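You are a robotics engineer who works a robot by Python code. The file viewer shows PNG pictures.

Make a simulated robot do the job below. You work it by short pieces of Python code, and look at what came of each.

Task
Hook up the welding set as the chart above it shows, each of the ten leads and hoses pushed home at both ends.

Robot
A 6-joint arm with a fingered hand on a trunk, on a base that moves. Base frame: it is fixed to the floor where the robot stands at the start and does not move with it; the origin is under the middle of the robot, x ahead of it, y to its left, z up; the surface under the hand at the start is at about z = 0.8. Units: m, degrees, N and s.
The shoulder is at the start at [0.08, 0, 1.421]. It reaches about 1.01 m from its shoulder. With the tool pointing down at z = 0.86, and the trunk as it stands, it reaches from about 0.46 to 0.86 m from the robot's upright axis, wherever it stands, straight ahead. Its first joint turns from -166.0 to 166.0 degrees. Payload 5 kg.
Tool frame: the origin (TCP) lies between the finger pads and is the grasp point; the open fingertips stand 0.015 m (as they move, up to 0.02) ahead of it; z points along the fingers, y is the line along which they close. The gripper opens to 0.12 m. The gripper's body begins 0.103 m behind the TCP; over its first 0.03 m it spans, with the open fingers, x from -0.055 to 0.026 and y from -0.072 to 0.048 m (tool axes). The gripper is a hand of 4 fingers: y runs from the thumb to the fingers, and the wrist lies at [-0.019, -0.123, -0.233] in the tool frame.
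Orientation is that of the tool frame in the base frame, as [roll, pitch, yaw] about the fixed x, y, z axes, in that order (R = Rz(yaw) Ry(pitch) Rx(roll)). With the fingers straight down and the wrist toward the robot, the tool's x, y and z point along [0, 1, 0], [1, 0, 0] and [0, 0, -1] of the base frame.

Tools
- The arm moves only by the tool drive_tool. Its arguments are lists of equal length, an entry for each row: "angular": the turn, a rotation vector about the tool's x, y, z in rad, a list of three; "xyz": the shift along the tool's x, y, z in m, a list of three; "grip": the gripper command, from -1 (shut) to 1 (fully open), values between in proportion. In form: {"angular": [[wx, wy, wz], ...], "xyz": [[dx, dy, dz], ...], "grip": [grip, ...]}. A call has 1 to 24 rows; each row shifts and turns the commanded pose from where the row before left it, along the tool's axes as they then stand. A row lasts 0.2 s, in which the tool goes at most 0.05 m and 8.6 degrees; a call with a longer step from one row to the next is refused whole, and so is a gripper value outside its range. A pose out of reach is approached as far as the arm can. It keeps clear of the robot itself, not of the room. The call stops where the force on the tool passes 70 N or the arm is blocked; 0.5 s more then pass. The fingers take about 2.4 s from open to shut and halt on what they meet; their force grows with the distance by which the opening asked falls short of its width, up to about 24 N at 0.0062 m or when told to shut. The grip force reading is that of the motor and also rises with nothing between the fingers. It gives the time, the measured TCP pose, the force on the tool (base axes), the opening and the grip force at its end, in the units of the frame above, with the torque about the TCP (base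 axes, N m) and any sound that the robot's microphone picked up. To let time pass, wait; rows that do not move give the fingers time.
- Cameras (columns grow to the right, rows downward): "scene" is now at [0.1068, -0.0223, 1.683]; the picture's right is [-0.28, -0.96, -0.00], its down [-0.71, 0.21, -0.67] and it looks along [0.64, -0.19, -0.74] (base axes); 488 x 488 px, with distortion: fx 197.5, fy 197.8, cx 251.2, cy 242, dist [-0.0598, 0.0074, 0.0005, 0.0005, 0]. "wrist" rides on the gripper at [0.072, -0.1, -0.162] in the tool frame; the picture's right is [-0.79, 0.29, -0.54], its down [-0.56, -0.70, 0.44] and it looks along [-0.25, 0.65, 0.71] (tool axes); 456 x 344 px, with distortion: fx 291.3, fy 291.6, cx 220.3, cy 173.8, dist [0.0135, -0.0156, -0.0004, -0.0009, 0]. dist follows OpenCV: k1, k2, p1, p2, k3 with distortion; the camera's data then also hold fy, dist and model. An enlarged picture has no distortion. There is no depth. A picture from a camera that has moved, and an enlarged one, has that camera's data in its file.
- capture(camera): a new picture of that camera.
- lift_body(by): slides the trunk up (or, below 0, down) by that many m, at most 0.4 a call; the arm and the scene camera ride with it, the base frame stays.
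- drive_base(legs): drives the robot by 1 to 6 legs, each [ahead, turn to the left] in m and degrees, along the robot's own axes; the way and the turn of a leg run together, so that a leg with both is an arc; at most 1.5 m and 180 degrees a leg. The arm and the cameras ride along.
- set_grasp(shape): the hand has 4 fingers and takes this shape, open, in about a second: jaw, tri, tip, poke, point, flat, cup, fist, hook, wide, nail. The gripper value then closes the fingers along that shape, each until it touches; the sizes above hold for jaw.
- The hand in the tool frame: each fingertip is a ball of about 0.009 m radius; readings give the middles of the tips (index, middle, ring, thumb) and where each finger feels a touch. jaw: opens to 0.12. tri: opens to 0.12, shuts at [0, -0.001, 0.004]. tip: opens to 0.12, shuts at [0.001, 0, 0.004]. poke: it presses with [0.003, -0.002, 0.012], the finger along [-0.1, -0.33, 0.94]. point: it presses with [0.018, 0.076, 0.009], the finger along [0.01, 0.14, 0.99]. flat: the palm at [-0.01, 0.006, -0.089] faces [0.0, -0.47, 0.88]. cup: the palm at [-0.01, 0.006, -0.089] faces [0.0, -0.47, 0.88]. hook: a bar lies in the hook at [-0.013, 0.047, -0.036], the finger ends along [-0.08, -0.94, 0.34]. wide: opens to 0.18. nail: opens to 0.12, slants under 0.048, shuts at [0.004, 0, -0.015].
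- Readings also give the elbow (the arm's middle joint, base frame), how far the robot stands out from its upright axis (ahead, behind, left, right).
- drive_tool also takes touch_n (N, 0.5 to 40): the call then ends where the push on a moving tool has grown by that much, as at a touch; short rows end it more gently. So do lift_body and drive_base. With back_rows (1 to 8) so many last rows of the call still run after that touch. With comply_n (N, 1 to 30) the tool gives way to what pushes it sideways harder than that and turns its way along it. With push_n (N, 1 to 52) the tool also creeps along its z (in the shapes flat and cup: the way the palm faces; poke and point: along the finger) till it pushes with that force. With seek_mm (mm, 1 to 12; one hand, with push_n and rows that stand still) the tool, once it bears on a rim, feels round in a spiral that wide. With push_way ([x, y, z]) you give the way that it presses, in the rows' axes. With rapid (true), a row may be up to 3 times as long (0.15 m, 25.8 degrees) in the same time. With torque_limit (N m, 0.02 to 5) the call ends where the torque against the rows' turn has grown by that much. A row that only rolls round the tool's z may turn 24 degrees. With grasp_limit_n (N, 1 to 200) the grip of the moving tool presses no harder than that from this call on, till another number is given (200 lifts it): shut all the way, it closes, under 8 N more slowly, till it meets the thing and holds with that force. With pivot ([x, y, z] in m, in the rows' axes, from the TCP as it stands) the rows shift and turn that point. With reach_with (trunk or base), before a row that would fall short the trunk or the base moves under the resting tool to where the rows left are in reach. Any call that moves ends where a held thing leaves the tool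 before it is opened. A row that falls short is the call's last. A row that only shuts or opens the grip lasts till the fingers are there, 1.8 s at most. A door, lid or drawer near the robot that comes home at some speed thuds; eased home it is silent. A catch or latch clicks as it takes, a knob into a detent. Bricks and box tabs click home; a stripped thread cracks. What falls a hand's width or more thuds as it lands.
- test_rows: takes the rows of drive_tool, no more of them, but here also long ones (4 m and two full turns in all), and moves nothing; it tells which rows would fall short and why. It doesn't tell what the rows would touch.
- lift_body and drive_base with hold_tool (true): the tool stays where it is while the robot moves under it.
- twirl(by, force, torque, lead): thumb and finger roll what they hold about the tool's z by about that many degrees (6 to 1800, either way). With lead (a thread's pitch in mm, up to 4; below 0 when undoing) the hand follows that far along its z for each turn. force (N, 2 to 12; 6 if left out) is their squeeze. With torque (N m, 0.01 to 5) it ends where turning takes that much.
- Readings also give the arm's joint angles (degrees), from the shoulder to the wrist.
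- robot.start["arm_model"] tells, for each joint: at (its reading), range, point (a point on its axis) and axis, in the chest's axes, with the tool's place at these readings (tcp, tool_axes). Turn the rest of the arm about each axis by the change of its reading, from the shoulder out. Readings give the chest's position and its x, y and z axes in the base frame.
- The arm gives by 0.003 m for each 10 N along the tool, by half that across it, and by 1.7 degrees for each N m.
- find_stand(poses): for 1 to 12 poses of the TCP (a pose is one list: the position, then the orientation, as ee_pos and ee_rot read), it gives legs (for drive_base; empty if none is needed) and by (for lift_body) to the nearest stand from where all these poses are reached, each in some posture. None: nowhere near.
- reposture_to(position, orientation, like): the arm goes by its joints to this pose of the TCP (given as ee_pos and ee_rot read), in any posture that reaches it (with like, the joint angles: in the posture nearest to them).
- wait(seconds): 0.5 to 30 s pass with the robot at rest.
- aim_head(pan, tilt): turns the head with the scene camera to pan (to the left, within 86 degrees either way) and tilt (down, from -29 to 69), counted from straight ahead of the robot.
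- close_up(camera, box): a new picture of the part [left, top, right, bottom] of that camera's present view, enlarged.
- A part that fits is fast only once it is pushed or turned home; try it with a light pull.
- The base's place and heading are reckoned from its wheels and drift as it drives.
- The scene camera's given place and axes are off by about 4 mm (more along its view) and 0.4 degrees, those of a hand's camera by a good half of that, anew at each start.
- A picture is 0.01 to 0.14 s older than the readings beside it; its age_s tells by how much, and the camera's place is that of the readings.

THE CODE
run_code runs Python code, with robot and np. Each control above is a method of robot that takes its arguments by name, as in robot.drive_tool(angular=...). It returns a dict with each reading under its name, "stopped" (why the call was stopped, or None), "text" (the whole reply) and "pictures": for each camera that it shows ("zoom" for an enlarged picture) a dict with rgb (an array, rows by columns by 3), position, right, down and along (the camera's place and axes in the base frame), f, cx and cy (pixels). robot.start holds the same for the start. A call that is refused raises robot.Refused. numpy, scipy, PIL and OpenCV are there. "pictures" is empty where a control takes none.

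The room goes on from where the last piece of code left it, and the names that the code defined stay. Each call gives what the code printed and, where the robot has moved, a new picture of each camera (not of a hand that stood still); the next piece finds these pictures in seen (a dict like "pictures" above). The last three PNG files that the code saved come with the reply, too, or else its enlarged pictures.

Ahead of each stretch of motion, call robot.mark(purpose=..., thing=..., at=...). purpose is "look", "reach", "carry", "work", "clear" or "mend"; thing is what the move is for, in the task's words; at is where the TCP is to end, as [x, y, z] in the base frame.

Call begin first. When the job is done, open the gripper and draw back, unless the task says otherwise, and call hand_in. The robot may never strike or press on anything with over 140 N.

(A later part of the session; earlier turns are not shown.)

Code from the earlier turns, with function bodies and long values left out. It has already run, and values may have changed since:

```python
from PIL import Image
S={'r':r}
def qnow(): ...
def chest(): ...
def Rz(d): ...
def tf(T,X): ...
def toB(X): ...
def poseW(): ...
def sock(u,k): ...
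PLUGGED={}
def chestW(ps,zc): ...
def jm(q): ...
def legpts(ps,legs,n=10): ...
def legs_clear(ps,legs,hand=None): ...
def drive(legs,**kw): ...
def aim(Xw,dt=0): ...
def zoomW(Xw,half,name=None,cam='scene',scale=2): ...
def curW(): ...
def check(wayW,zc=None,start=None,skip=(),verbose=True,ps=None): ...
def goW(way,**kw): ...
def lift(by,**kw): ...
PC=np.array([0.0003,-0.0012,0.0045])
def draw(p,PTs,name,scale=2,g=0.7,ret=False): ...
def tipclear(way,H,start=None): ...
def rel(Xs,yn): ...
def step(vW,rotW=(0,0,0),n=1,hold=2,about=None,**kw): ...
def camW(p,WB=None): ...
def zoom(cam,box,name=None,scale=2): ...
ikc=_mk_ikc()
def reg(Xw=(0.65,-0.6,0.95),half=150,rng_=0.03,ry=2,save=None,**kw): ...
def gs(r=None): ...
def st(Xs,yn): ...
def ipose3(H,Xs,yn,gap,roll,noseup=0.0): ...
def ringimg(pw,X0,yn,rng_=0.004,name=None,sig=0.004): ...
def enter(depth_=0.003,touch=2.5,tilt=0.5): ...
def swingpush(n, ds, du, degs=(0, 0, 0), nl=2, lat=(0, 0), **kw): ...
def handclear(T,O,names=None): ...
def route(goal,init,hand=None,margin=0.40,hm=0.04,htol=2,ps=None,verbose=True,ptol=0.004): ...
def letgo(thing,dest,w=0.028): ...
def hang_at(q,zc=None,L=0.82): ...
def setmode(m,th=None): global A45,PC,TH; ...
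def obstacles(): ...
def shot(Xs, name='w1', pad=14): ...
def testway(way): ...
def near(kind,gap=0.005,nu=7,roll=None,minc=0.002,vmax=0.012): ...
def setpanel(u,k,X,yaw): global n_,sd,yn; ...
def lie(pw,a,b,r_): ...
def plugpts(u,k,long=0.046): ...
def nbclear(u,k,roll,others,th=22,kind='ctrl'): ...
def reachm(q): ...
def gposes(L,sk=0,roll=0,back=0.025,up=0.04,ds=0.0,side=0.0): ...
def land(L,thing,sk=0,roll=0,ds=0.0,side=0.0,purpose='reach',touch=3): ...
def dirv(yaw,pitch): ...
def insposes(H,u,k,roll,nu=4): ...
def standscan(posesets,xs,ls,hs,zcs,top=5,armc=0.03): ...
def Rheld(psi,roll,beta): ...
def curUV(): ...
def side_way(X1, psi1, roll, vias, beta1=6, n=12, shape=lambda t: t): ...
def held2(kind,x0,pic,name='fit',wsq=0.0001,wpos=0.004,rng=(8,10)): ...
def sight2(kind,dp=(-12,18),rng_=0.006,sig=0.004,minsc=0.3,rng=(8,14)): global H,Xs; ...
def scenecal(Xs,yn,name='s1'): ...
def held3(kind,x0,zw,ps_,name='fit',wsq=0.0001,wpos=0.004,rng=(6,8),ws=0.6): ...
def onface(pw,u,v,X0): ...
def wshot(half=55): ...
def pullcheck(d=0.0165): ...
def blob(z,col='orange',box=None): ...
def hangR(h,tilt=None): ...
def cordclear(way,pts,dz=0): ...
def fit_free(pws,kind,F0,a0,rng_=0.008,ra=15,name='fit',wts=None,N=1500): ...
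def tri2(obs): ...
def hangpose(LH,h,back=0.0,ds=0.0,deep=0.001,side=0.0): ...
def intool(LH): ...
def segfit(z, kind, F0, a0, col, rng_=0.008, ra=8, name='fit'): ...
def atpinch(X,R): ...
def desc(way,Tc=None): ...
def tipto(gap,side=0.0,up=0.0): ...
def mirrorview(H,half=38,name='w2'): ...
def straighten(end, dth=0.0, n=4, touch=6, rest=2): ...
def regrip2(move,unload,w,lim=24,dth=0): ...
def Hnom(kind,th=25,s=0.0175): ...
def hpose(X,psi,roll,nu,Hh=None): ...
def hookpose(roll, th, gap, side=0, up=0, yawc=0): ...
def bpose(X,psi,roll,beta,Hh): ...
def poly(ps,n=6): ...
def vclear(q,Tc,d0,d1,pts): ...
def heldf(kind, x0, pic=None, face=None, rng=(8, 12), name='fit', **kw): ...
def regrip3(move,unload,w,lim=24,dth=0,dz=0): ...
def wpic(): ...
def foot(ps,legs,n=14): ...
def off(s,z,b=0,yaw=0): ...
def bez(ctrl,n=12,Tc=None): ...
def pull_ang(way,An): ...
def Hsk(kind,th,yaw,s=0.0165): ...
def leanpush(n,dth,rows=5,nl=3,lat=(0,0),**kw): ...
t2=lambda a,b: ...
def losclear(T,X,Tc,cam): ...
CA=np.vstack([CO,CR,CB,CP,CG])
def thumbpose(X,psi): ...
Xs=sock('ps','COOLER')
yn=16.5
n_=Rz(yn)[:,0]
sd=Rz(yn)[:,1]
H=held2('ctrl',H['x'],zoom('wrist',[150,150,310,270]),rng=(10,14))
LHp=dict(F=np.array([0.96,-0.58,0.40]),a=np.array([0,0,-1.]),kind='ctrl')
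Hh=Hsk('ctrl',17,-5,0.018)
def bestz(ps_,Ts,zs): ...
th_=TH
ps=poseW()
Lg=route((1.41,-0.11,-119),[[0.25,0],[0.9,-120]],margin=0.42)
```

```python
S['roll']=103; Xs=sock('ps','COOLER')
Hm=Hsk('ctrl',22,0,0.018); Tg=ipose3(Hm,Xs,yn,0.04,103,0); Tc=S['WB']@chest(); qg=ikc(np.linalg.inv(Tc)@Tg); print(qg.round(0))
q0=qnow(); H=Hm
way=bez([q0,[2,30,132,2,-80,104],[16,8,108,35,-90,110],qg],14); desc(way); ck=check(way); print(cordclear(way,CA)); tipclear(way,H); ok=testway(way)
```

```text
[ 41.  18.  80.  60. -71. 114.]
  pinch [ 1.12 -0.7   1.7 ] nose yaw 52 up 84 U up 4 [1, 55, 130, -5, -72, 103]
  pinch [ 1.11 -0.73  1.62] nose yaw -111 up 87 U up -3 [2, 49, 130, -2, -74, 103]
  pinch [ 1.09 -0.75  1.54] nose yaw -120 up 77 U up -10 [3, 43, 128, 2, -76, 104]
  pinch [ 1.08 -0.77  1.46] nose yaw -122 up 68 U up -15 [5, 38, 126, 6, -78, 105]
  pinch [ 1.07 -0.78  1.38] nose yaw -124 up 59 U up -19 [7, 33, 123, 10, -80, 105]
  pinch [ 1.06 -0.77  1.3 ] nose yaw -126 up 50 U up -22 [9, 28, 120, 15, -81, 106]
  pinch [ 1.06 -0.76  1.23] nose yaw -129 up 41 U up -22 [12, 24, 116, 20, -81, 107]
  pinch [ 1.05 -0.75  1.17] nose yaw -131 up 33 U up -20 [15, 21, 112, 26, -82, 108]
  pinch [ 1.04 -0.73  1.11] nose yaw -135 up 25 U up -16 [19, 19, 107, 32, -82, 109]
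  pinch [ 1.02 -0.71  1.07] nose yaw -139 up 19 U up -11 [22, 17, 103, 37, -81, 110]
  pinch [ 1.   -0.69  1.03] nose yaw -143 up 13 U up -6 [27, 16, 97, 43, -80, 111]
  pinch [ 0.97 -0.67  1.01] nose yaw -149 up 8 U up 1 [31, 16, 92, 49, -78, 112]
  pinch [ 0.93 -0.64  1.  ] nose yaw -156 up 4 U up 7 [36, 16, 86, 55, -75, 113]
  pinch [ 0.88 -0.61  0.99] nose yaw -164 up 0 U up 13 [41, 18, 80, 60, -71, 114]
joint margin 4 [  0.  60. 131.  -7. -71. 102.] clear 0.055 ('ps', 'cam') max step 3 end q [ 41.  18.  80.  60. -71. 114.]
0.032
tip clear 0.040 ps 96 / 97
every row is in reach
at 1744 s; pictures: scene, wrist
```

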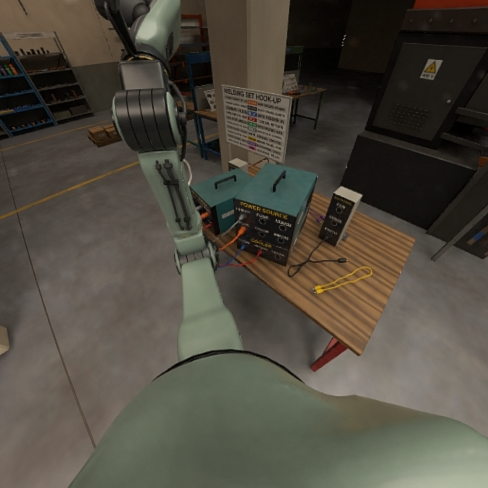

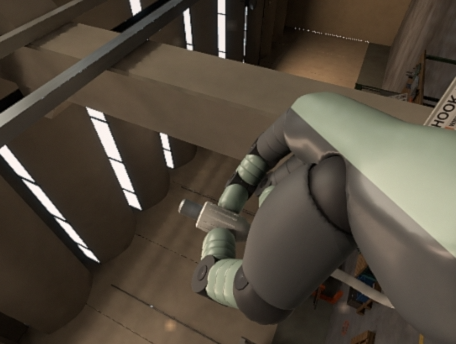

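```python
way=bez([q0,[-18,32,133,0,-80,104],[2,0,114,32,-92,110],qg],14); print([tf(T,PC).round(2).tolist() for T in way]); ck=check(way); print(cordclear(way,CA)); ok=testway(way)
if ck and ck[1]>0.015 and ok:
    robot.mark(purpose='carry',thing='white lead to power source COOLER',at=toB(ipose3(H,Xs,yn,-0.015,103,0)[:3,3]).tolist())
    r=goW(way,vmax=0.042,wmax=7,quiet=True); print(r['stopped'],r['time_s']); gs()
    sight2('ctrl',rng_=0.008,rng=(12,14)); print('  off model',(Rz(-yn)@(Xs-sock('ps','COOLER'))*1000).round(1)); Xs1=Xs.copy()
    z=zoomW(Xs+n_*0.04,22,'a1',scale=2)
```

```text
[[1.16, -0.71, 1.7], [1.18, -0.75, 1.63], [1.19, -0.79, 1.54], [1.2, -0.81, 1.46], [1.2, -0.82, 1.38], [1.2, -0.82, 1.3], [1.19, -0.81, 1.22], [1.18, -0.79, 1.15], [1.16, -0.77, 1.1], [1.13, -0.75, 1.05], [1.09, -0.72, 1.02], [1.03, -0.69, 0.99], [0.96, -0.66, 0.99], [0.88, -0.61, 0.99]]
joint margin 4 [ -2.  58. 131.  -6. -72. 102.] clear 0.055 ('ps', 'cam') max step 2 end q [ 41.  18.  80.  60. -71. 114.]
0.032
every row is in reach
None 1753.0
  grip 1753.0 0.0116 9.3 [0.005, 0.0136, -0.0146] [0.0039, -0.0196, -0.016] ([0.0057, 0.0084, -0.0156], [0.0041, -0.0111, -0.0158])
ring [ 0.8062 -0.6292  0.9882] shift (out,side,up) mm [ 0.5  0.7 -1.8] score 1.00
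ringfine [ 0.8062 -0.629   0.9881] shift (out,side,up) [ 0.1  0.2 -0.1] yaw 16.9 n 120 rms 0.23
held2 [-0.8 -2.5 17.6 -2.1 -5.6] score 0.72 tip [ 0.0329 -0.0033  0.0011] next [(0.72, -2, -6), (0.71, -2, -6), (0.71, -2, -6), (0.71, -2, -6), (0.71, -2, -6)]
  th_eff 27
tip gap/side/up mm [35.7 -3.9  1.4] axis side/up deg [-4.1  2.9]
  off model [ 0.5  1.  -1.9]
at 1756 s; pictures: scene, wrist, fit.png, a1.png
```

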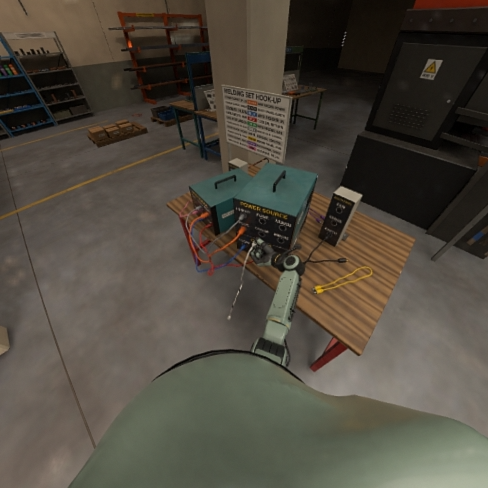

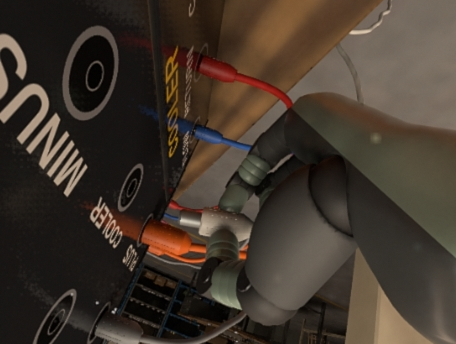

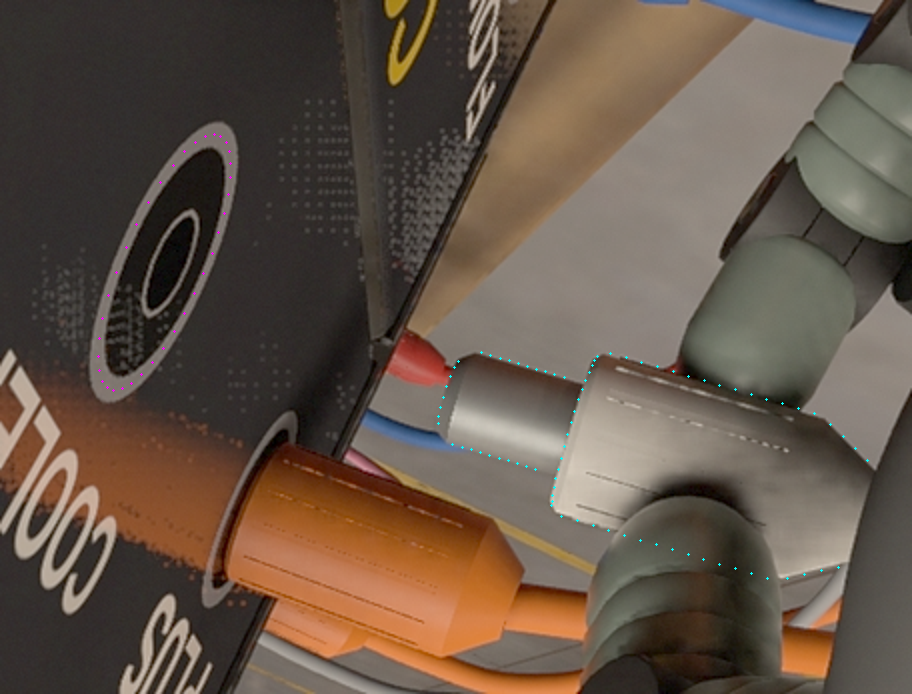

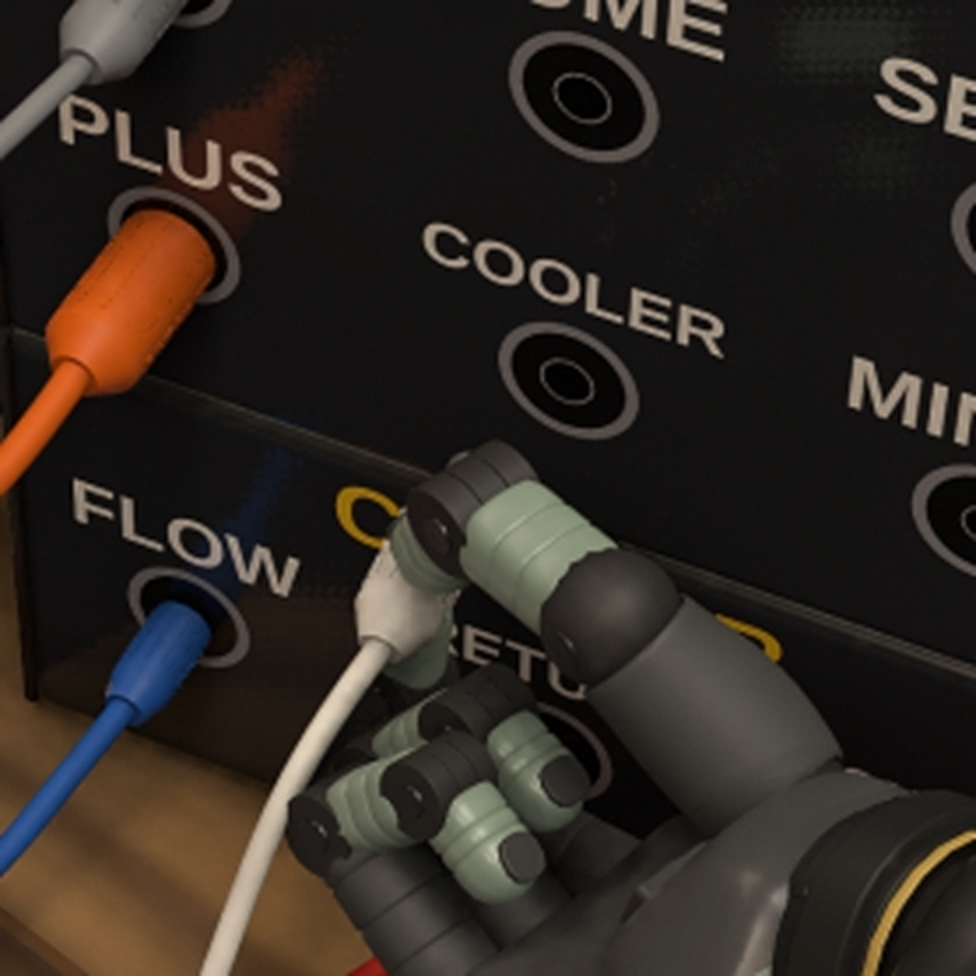

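```python
near('ctrl',gap=0.005,nu=0,vmax=0.016); print((Rz(-yn)@(Xs-Xs1)*1000).round(1)); st(Xs,yn)
```

```text
joint margin 45 [ 41.  20.  77.  59. -70. 116.] clear 0.033 ('ps', 'idx') max step 2 end q [ 41.  22.  75.  59. -68. 118.]
camgap 0.040
None 1759.1
  grip 1759.1 0.0112 13.1 [0.005, 0.0136, -0.0146] [0.0015, -0.0189, -0.0167] ([0.0039, 0.0073, -0.0151], [0.0032, -0.0112, -0.0157])
ring [ 0.8065 -0.6281  0.9882] shift (out,side,up) mm [0.6 0.7 0. ] score 0.99
ringfine [ 0.8065 -0.6283  0.9884] shift (out,side,up) [-0.  -0.1  0.3] yaw 16.9 n 111 rms 0.28
held2 [-0.  -1.9 17.7 -8.7 -8. ] score 0.70 tip [ 0.0309 -0.007   0.002 ] next [(0.69, -8, -8), (0.69, -8, -8), (0.69, -8, -8), (0.69, -8, -8), (0.53, -6, -15)]
  th_eff 29
tip gap/side/up mm [ 7.1 -1.5  6.2] axis side/up deg [-0.7  7.2]
[0.5 0.6 0.3]
  F(out,side,up) [ 0.4 -0.8 -0.6] M [-0.024  0.127 -0.074] pinch [39.5  0.8  1.6] camgap 0.041 heard None
at 1759 s; pictures: scene, wrist, fit.png
```

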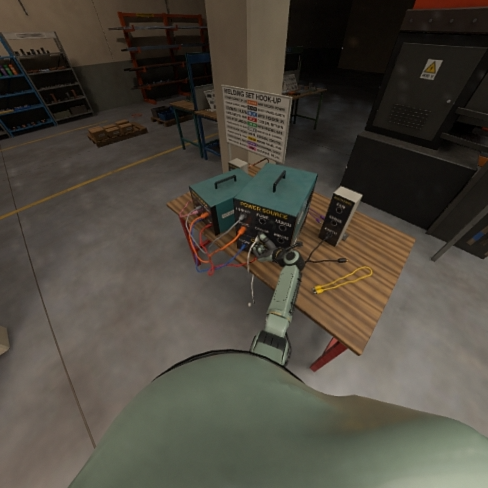

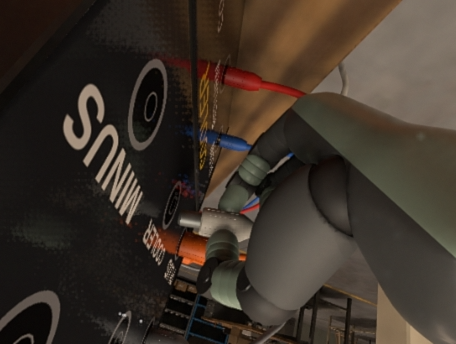

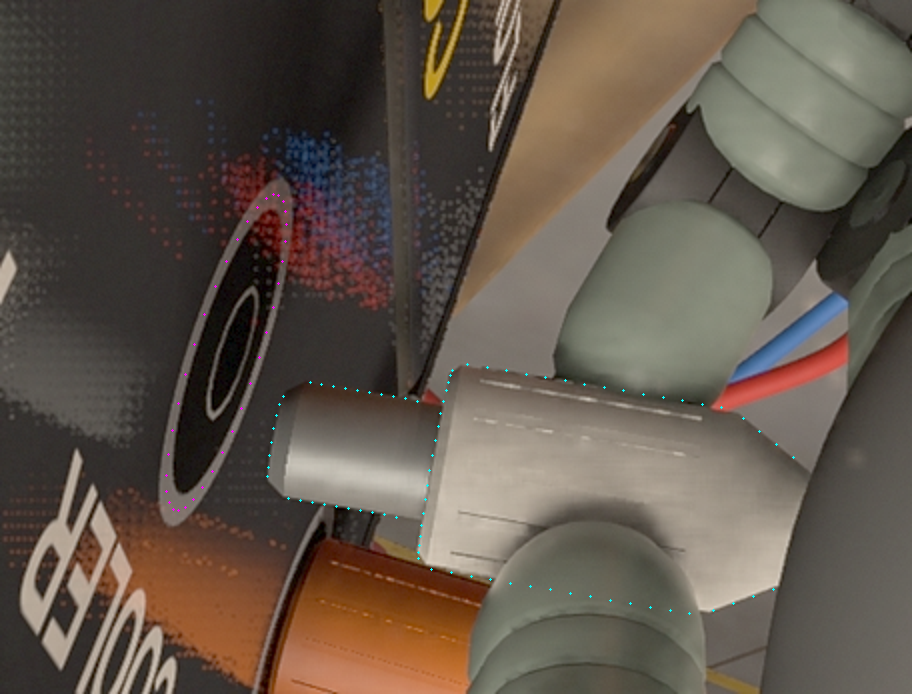

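```python
robot.mark(purpose='work',thing='white plug into power source COOLER',at=toB(curW()[:3,3]-n_*0.02).tolist())
H=dict(H); H['tip']=H['tip']+curW()[:3,:3].T@np.array([0,0,0.0007])
r=enter(0.004,touch=2.5); gs(); z=shot(Xs); H=held2('ctrl',H['x'],z,name='fit',rng=(6,8)); rel(Xs,yn)
```

```text
enter: stopped in row 5: the force on the tool changed by as much a 1761.1
  F(out,side,up) [-0.1  0.1 -0.2] M [ 0.032  0.062 -0.021] pinch [28.6  1.5 -3.8] camgap 0.030 heard None
  grip 1761.1 0.0113 12.7 [0.005, 0.0136, -0.0146] [0.0004, -0.0192, -0.0165] ([0.0034, 0.0069, -0.0154], [0.0031, -0.0117, -0.015])
held2 [  0.3  -1.   16.6 -11.8  -4.4] score 0.61 tip [ 0.0308 -0.0086 -0.0011] next [(0.61, -12, -4), (0.55, -4, -17), (0.55, -4, -17), (0.55, -4, -17), (0.47, -8, -18)]
tip gap/side/up mm [-1.5  2.5  0.9] axis side/up deg [3.4 9.3]
at 1761 s; pictures: scene, wrist, fit.png
```

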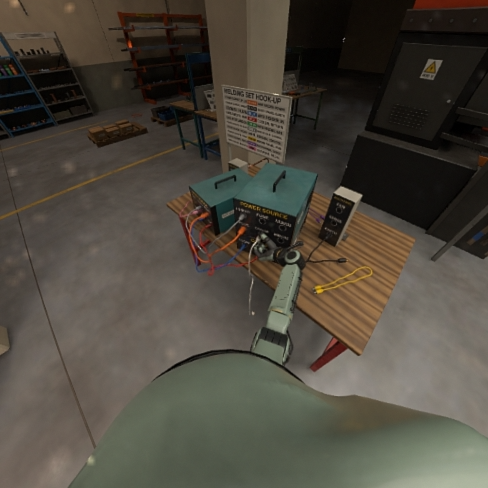

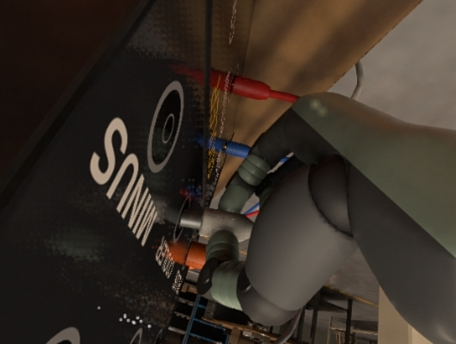

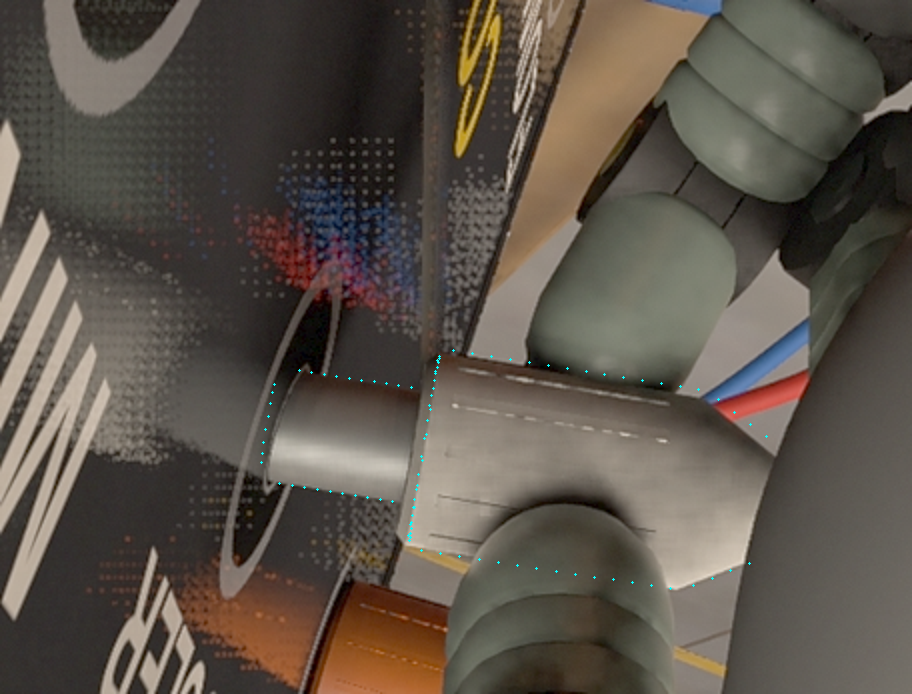

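```python
r=swingpush(8,-1,8,(0,0,0,0,0,0,0),nl=4,lat=(-0.5,0.5)); gs(); print(handclear(curW(),obstacles()))
z=shot(Xs); H=held2('ctrl',H['x']+[0,0,0.7,2,0],z,name='fit',rng=(6,8)); rel(Xs,yn)
```

```text
None 1765.5
  F(out,side,up) [ 6.9  1.7 -0.9] M [-0.011  0.106  0.006] pinch [27.5 -1.3  0.1] camgap 0.025 heard None
  grip 1765.5 0.0118 12.9 [0.005, 0.0136, -0.0146] [0.0002, -0.0188, -0.0159] ([0.0035, 0.0082, -0.0152], [0.0028, -0.0114, -0.0135])
{'ps': 0.018}
held2 [  0.   -2.   15.3 -10.7  -6.1] score 0.61 tip [ 0.0287 -0.0072  0.0009] next [(0.61, -11, -6), (0.61, -12, -4), (0.61, -12, -4), (0.61, -11, -6), (0.6, -12, -4)]
tip gap/side/up mm [-2.6 -0.3 -2. ] axis side/up deg [3.  0.7]
at 1766 s; pictures: scene, wrist, fit.png
```

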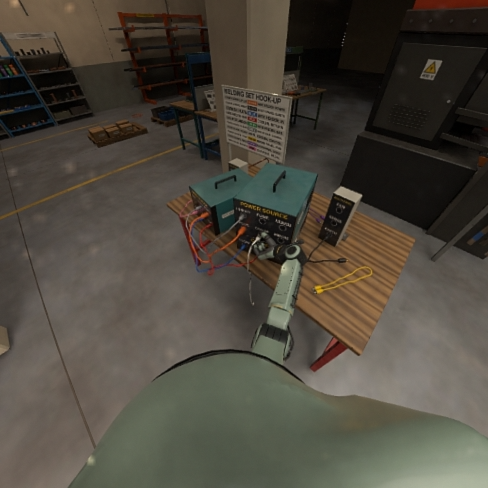

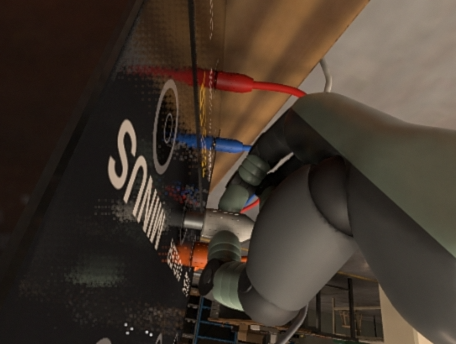

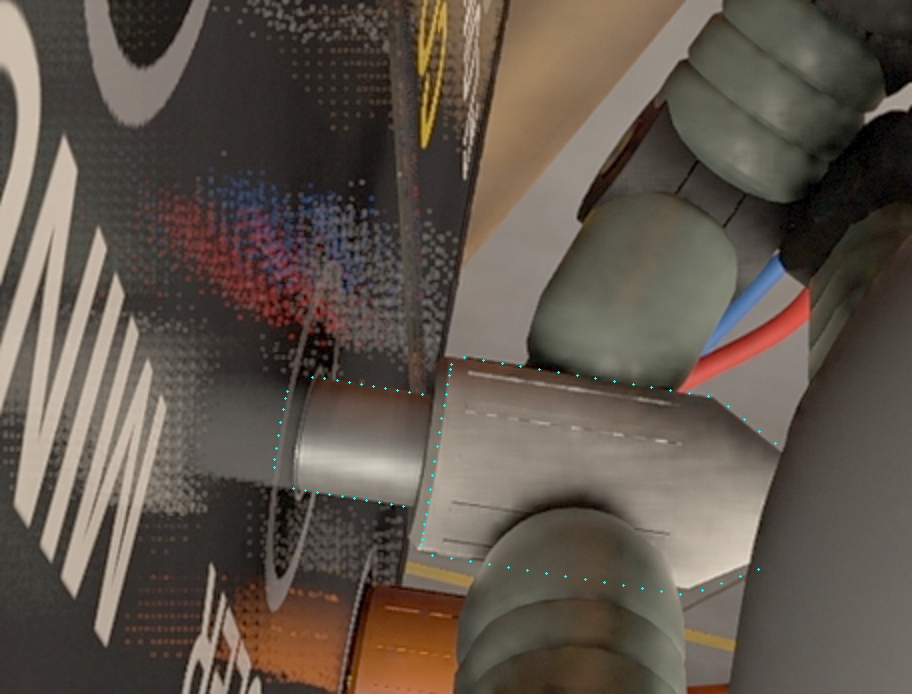

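```python
r=swingpush(11,2,-1,(0,3,3,-3,-3,-3,3,0),nl=3); gs(); print(handclear(curW(),obstacles()))
z=shot(Xs); H=held2('ctrl',H['x']+[0,0,0.7,0,0],z,name='fit',rng=(6,8)); rel(Xs,yn)
```

```text
None 1769.9
  F(out,side,up) [11.1  1.  -1. ] M [0.047 0.052 0.018] pinch [24.5 -0.7  0.3] camgap 0.017 heard None
  grip 1769.9 0.012 13.3 [0.005, 0.0136, -0.0146] [0.0002, -0.0188, -0.0159] ([0.0038, 0.0071, -0.0141], [0.0019, -0.0122, -0.0143])
{'ps': 0.015}
held2 [  0.6  -0.9  15.4 -14.7  -0.4] score 0.54 tip [ 0.0299 -0.0097 -0.0026] next [(0.5, -12, -6), (0.46, -10, -3), (0.46, -9, -4), (0.46, -4, -17), (0.46, -4, -17)]
tip gap/side/up mm [-4.6  3.6 -0.1] axis side/up deg [7.2 4.2]
at 1770 s; pictures: scene, wrist, fit.png
```

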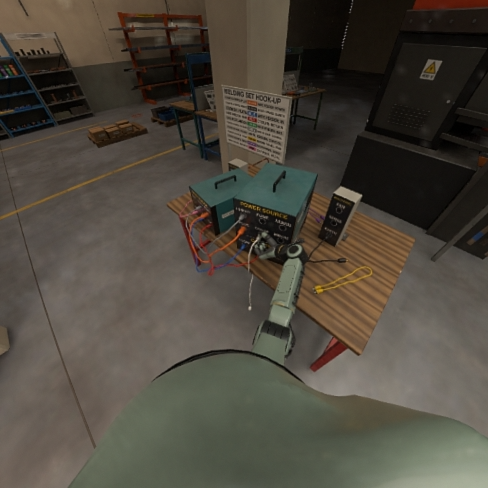

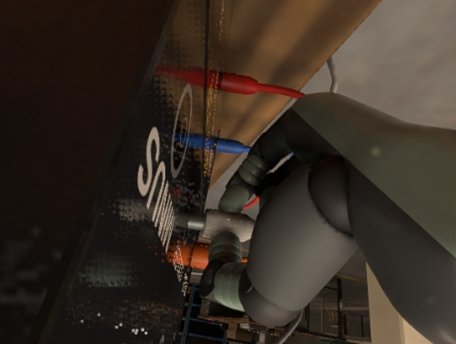

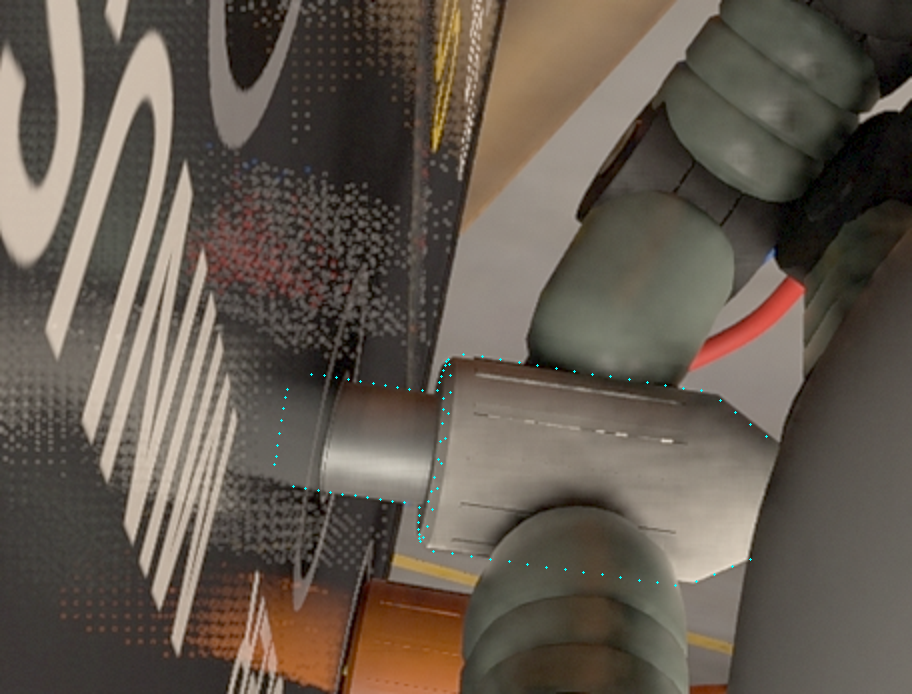

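```python
r=robot.drive_tool(angular=[[0,0,0]]*2,xyz=[[0,0,0]]*2,grip=[-1]*2,grasp_limit_n=24); S['r']=r; gs(); st(Xs,yn)
if r['gripper_force']>18:
    r=swingpush(21,1,3.5,(0,0,0,3,-3,0),nl=3); gs()
print(handclear(curW(),obstacles())); z=shot(Xs); Image.fromarray(z['rgb']).resize((912,688),Image.BICUBIC).save('a1.png')
```

```text
grip 1773.2 0.0111 24.5 [0.0085, 0.012, -0.0144] [-0.0008, -0.0175, -0.0171] ([0.0064, 0.0072, -0.0145], [0.0031, -0.0119, -0.0126])
  F(out,side,up) [10.6  2.2 -0.4] M [-0.077 -0.058  0.071] pinch [23.  -0.1 -1.4] camgap 0.016 heard None
   None 1774.7
  F(out,side,up) [19.6 -0.2 -2. ] M [-0.006 -0.028  0.047] pinch [21.4 -0.1 -0.9] camgap 0.007 heard None
  grip 1774.7 0.0106 23.9 [0.0085, 0.012, -0.0144] [-0.0022, -0.0167, -0.018] ([0.0067, 0.0071, -0.0136], [0.0019, -0.0105, -0.0137])
{'ps': 0.011}
at 1775 s; pictures: scene, wrist, a1.png
```

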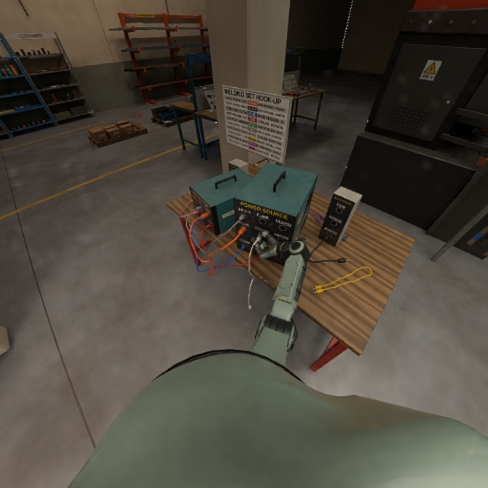

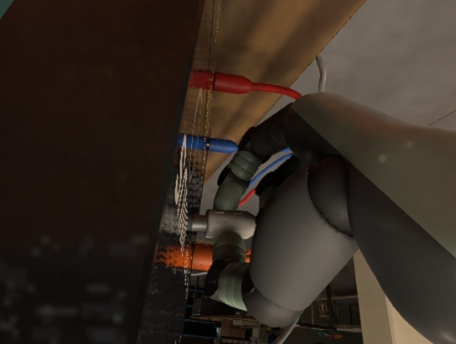

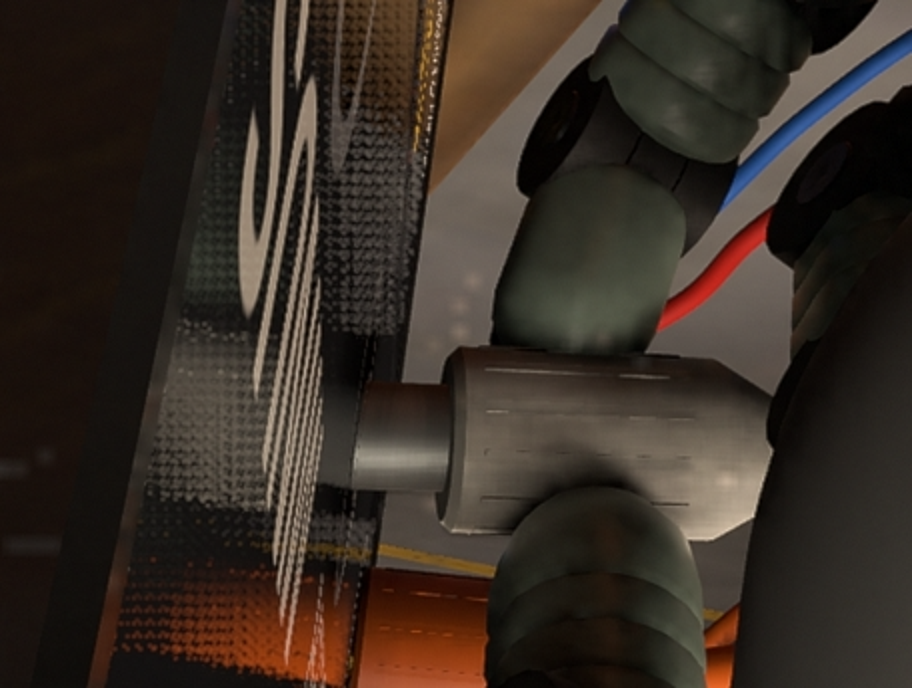

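```python
pw=camW(z); zs=zoomW(Xs+n_*0.02,20,'a2',scale=0); ps_=camW(zs)
LH=fit_free([pw],'ctrl',Xs+n_*0.009,-n_,rng_=0.004,ra=9,name='fit'); print(Rz(-yn)@(LH['F']-Xs)*1000,np.degrees(np.arcsin((Rz(-yn)@LH['a'])[1:]))); intool(LH)
Xr,sc=ringimg(ps_,Xs,yn,0.008)
draw(ps_,[Xr+np.linspace(0,0.07,15)[:,None]*n_],'a2',g=0.6)
```

```text
free F [ 0.8191 -0.6335  0.9869] a [-0.931 -0.321  0.171] score 0.42 others [(0.42, [9.0, -3.0, -10.0]), (0.37, [10.0, -4.0, -2.0]), (0.36, [10.0, -3.0, -1.0]), (0.36, [10.0, -3.0, -1.0])]
[10.6217 -8.5787 -1.5083] [-2.4907  9.833 ]
axis off pinch: y 3.5 up(toward palm) -8.4, behind face 11.3 yaw -22.0 th_eff 32.4
ring [ 0.8047 -0.6269  0.9896] shift (out,side,up) mm [-1.4  1.8  1.1] score 0.45
at 1777 s; pictures: fit.png, a2.png
```

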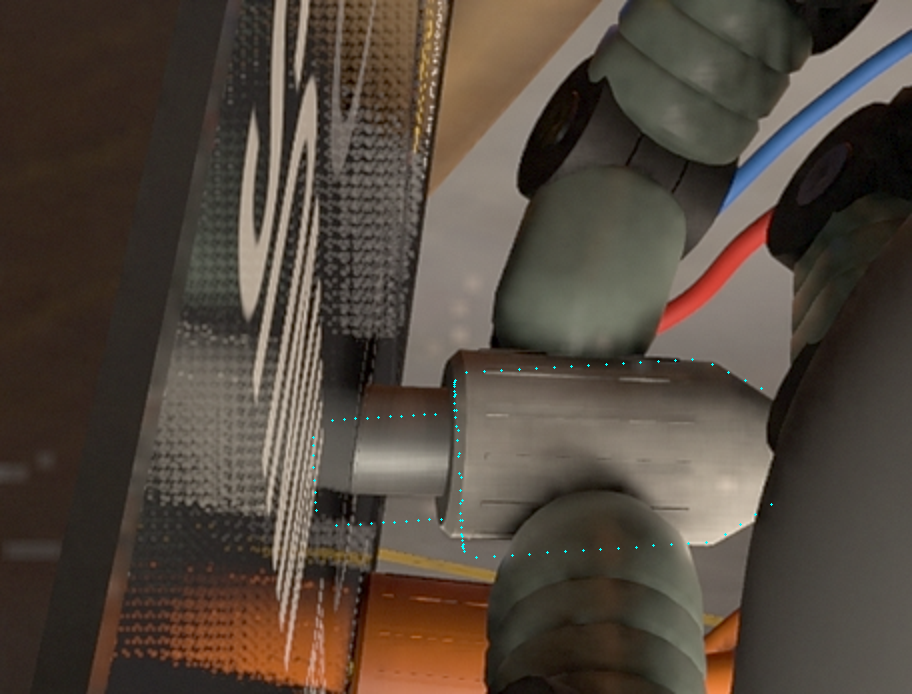

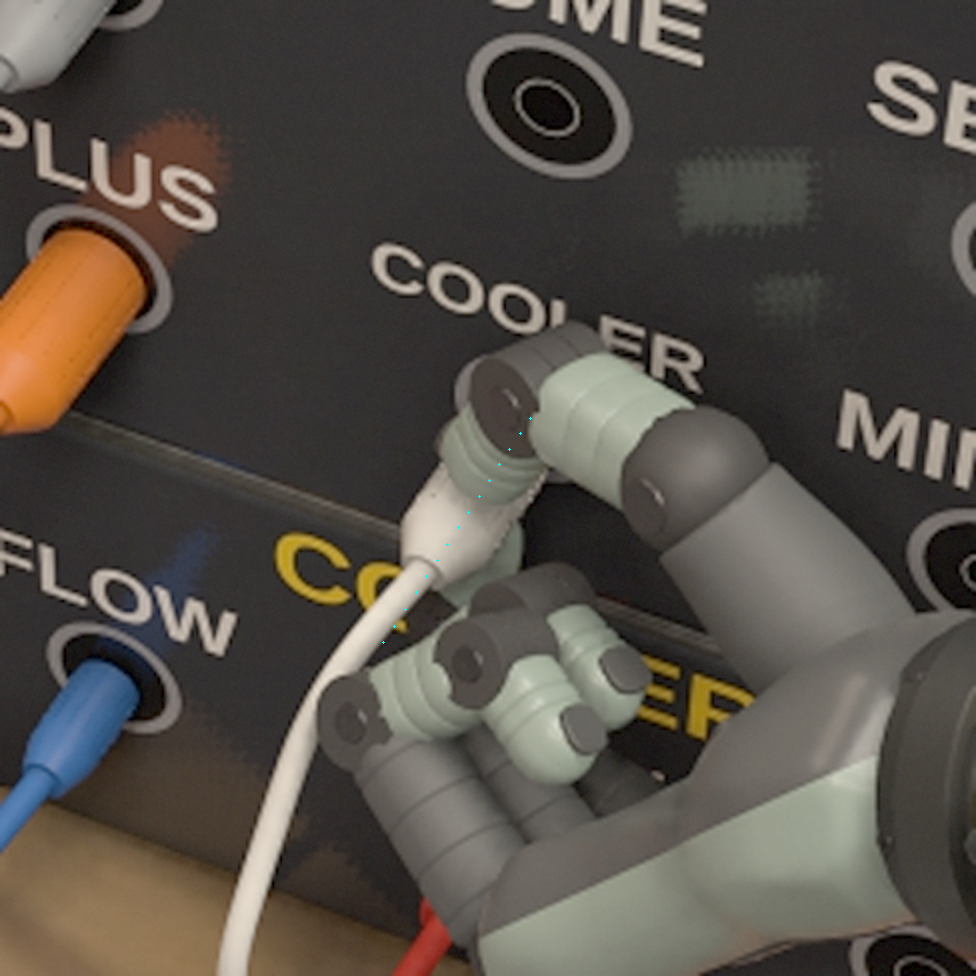

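```python
r=regrip3((7.5,0.5,0.5),0.0105,0.022,lim=24,dth=0,dz=-7); print(handclear(curW(),obstacles()))
z=shot(Xs); Image.fromarray(z['rgb']).resize((912,688),Image.BICUBIC).save('a1.png')
```

```text
regrip None 1782.8
  F(out,side,up) [0.5 0.  0.4] M [ 0.014  0.097 -0.014] pinch [30.3  2.7 -1.8] camgap 0.027 heard None
  grip 1782.8 0.0146 24.0 [0.0062, 0.0175, -0.016] [0.0031, -0.0161, -0.016] ([0.0045, 0.0108, -0.0159], [0.0068, -0.0092, -0.0118])
{'ps': 0.024}
at 1783 s; pictures: scene, wrist, a1.png
```

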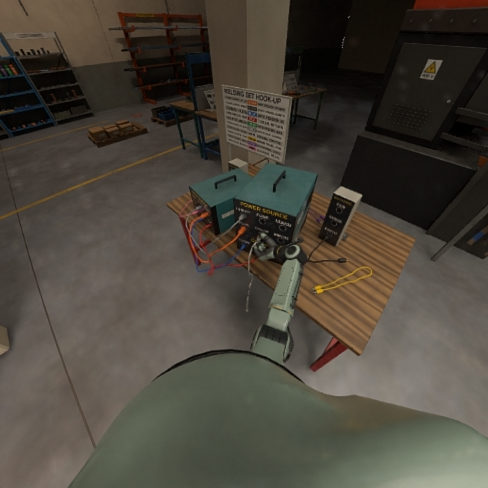

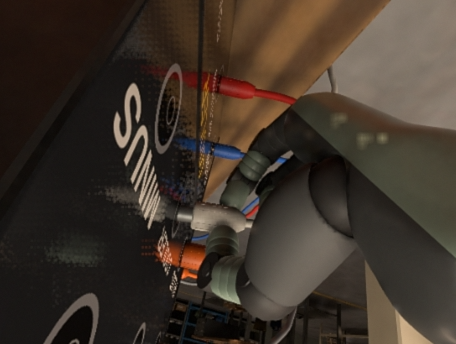

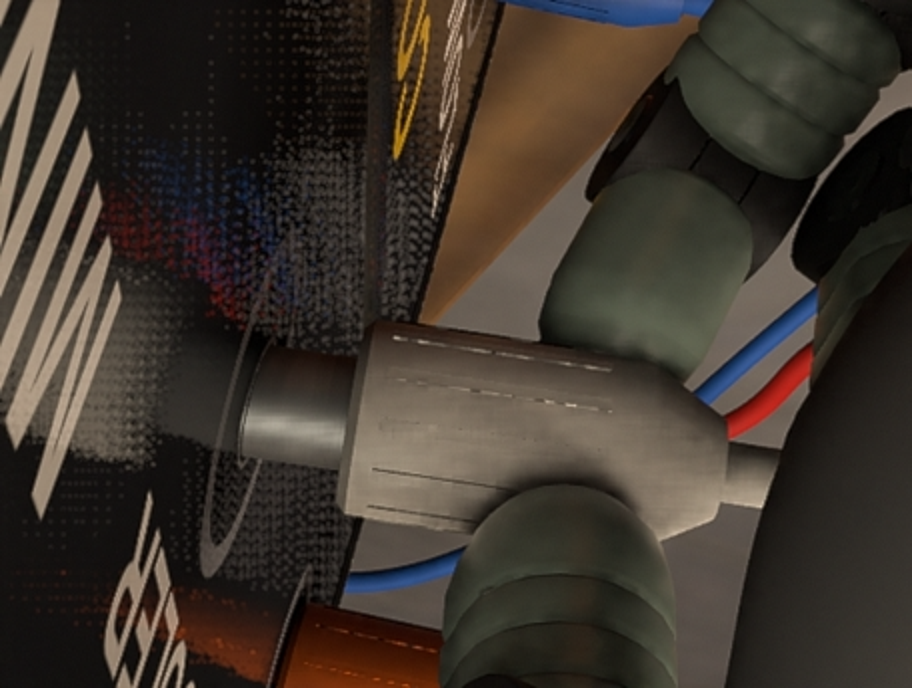

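```python
r=swingpush(12,0,3,(0,0,0,0,0,0),nl=3,lat=(0,1.8)); gs()
print(handclear(curW(),obstacles())); z=shot(Xs); Image.fromarray(z['rgb']).resize((912,688),Image.BICUBIC).save('a1.png')
```

```text
None 1786.7
  F(out,side,up) [ 7.5  0.2 -0.3] M [-0.004 -0.027 -0.008] pinch [30.4  1.9  0. ] camgap 0.022 heard None
  grip 1786.7 0.0141 23.7 [0.0053, 0.0179, -0.0157] [0.0012, -0.0154, -0.0176] ([0.0035, 0.0111, -0.0161], [0.0041, -0.0094, -0.0143])
{'ps': 0.02}
at 1787 s; pictures: scene, wrist, a1.png
```

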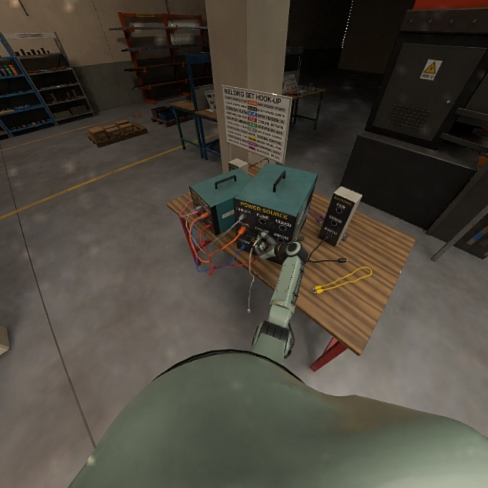

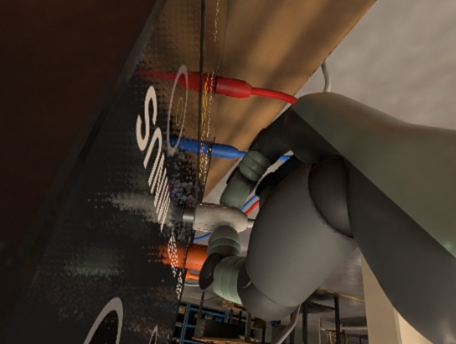

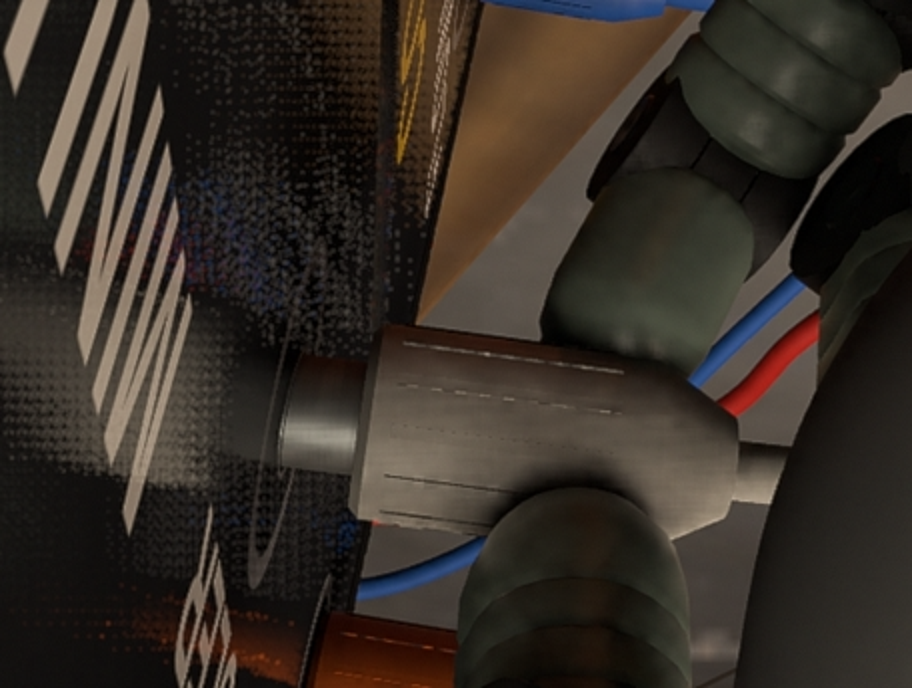

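```python
r=swingpush(22,0,3.5,(0,0,0,3,-3,-3,3,0),nl=4,lat=(0,0.5)); gs()
print(handclear(curW(),obstacles())); z=shot(Xs); Image.fromarray(z['rgb']).resize((912,688),Image.BICUBIC).save('a1.png')
```

```text
None 1791.2
  F(out,side,up) [17.5  1.1 -0.2] M [0.002 0.002 0.072] pinch [22.1  2.4  1.6] camgap 0.007 heard snap
  grip 1791.2 0.0147 23.9 [0.0053, 0.0179, -0.0157] [0.0004, -0.0137, -0.0166] ([0.0038, 0.0113, -0.0165], [0.0026, -0.0082, -0.014])
{'ps': 0.01}
at 1791 s; pictures: scene, wrist, a1.png
```

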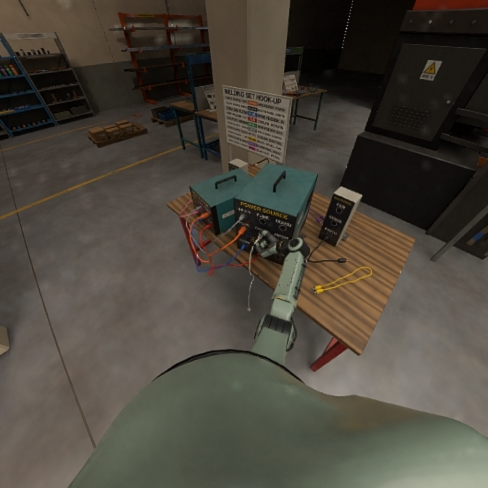

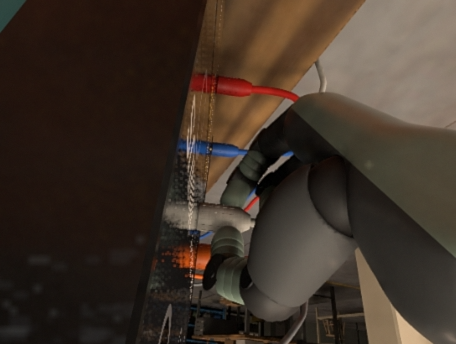

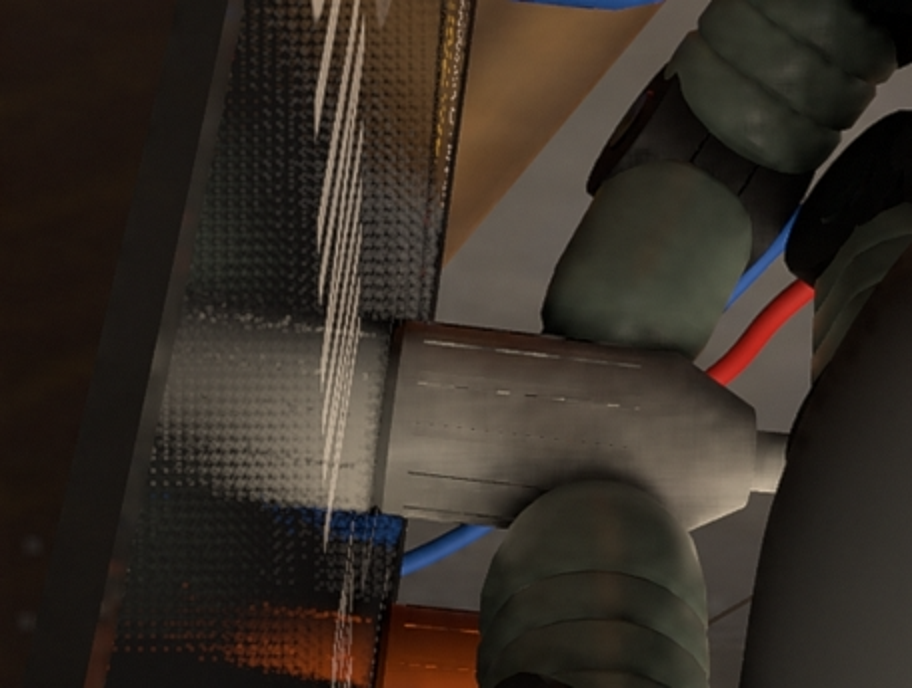

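```python
f,dp=pullcheck(0.0135); st(Xs,yn); gs()
z=shot(Xs); Image.fromarray(z['rgb']).resize((912,688),Image.BICUBIC).save('a1.png')
if f>4 and dp<3.5:
    PLUGGED['ps COOLER']=(Xs.copy(),yn); step(-n_*0.004,n=1,hold=0)
    T_=curW(); T1=T_.copy(); T1[:3,3]+=-T_[:3,2]*0.03+n_*0.004; T2=T_.copy(); T2[:3,3]+=-T_[:3,2]*0.075+n_*0.02; T3=T_.copy(); T3[:3,3]+=sd*0.15+n_*0.13+[0,0,0.0]
    ck=check([T1,T2,T3],skip=('plug ps COOLER',))
    letgo('white plug at power source COOLER',T3[:3,3],w=0.031); gs()
    if ck and ck[0]>3: r=goW([T1,T2,T3],vmax=0.04,quiet=True); print(r['stopped'],qnow().round(0))
    z=zoomW((0.95,-0.6,0.68),55,'a2',scale=2)
```

```text
None 1794.7 TCP W [ 0.8287 -0.6349  0.9934] {}
  F W [-3.8 -1.5 -0.2] T W [0.003 0.12  0.1  ] tips [0.006, 0.0173, -0.0157] [0.0014, -0.0149, -0.0171]
pull 4.1 N, pinch moved 0.5 mm None
  F(out,side,up) [-4.1 -0.3 -0.2] M [0.04  0.097 0.041] pinch [23.   2.1  2. ] camgap 0.010 heard None
  grip 1794.7 0.0138 23.6 [0.006, 0.0173, -0.0157] [0.0014, -0.0149, -0.0171] ([0.0037, 0.0112, -0.0161], [0.0044, -0.0092, -0.0138])
   None 1796.2 TCP W [ 0.8286 -0.6354  0.9935] {}
  F W [-1.9  1.9 -0.7] T W [-0.064  0.09  -0.03 ] tips [0.006, 0.0173, -0.0157] [0.0014, -0.0149, -0.0171]
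joint margin 19 [ 59.  10.  98.  58. -96. 126.] clear 0.018 ('ps', 'thIP') max step 3 end q [ 59.  10.  98.  58. -96. 126.]
  grip 1797.8 0.0325 0.1 [0.003, 0.0263, -0.0149] [0.0032, -0.0256, -0.0169] None
None [ 59.  10.  97.  58. -96. 126.]
at 1800 s; pictures: scene, wrist, a1.png, a2.png
```

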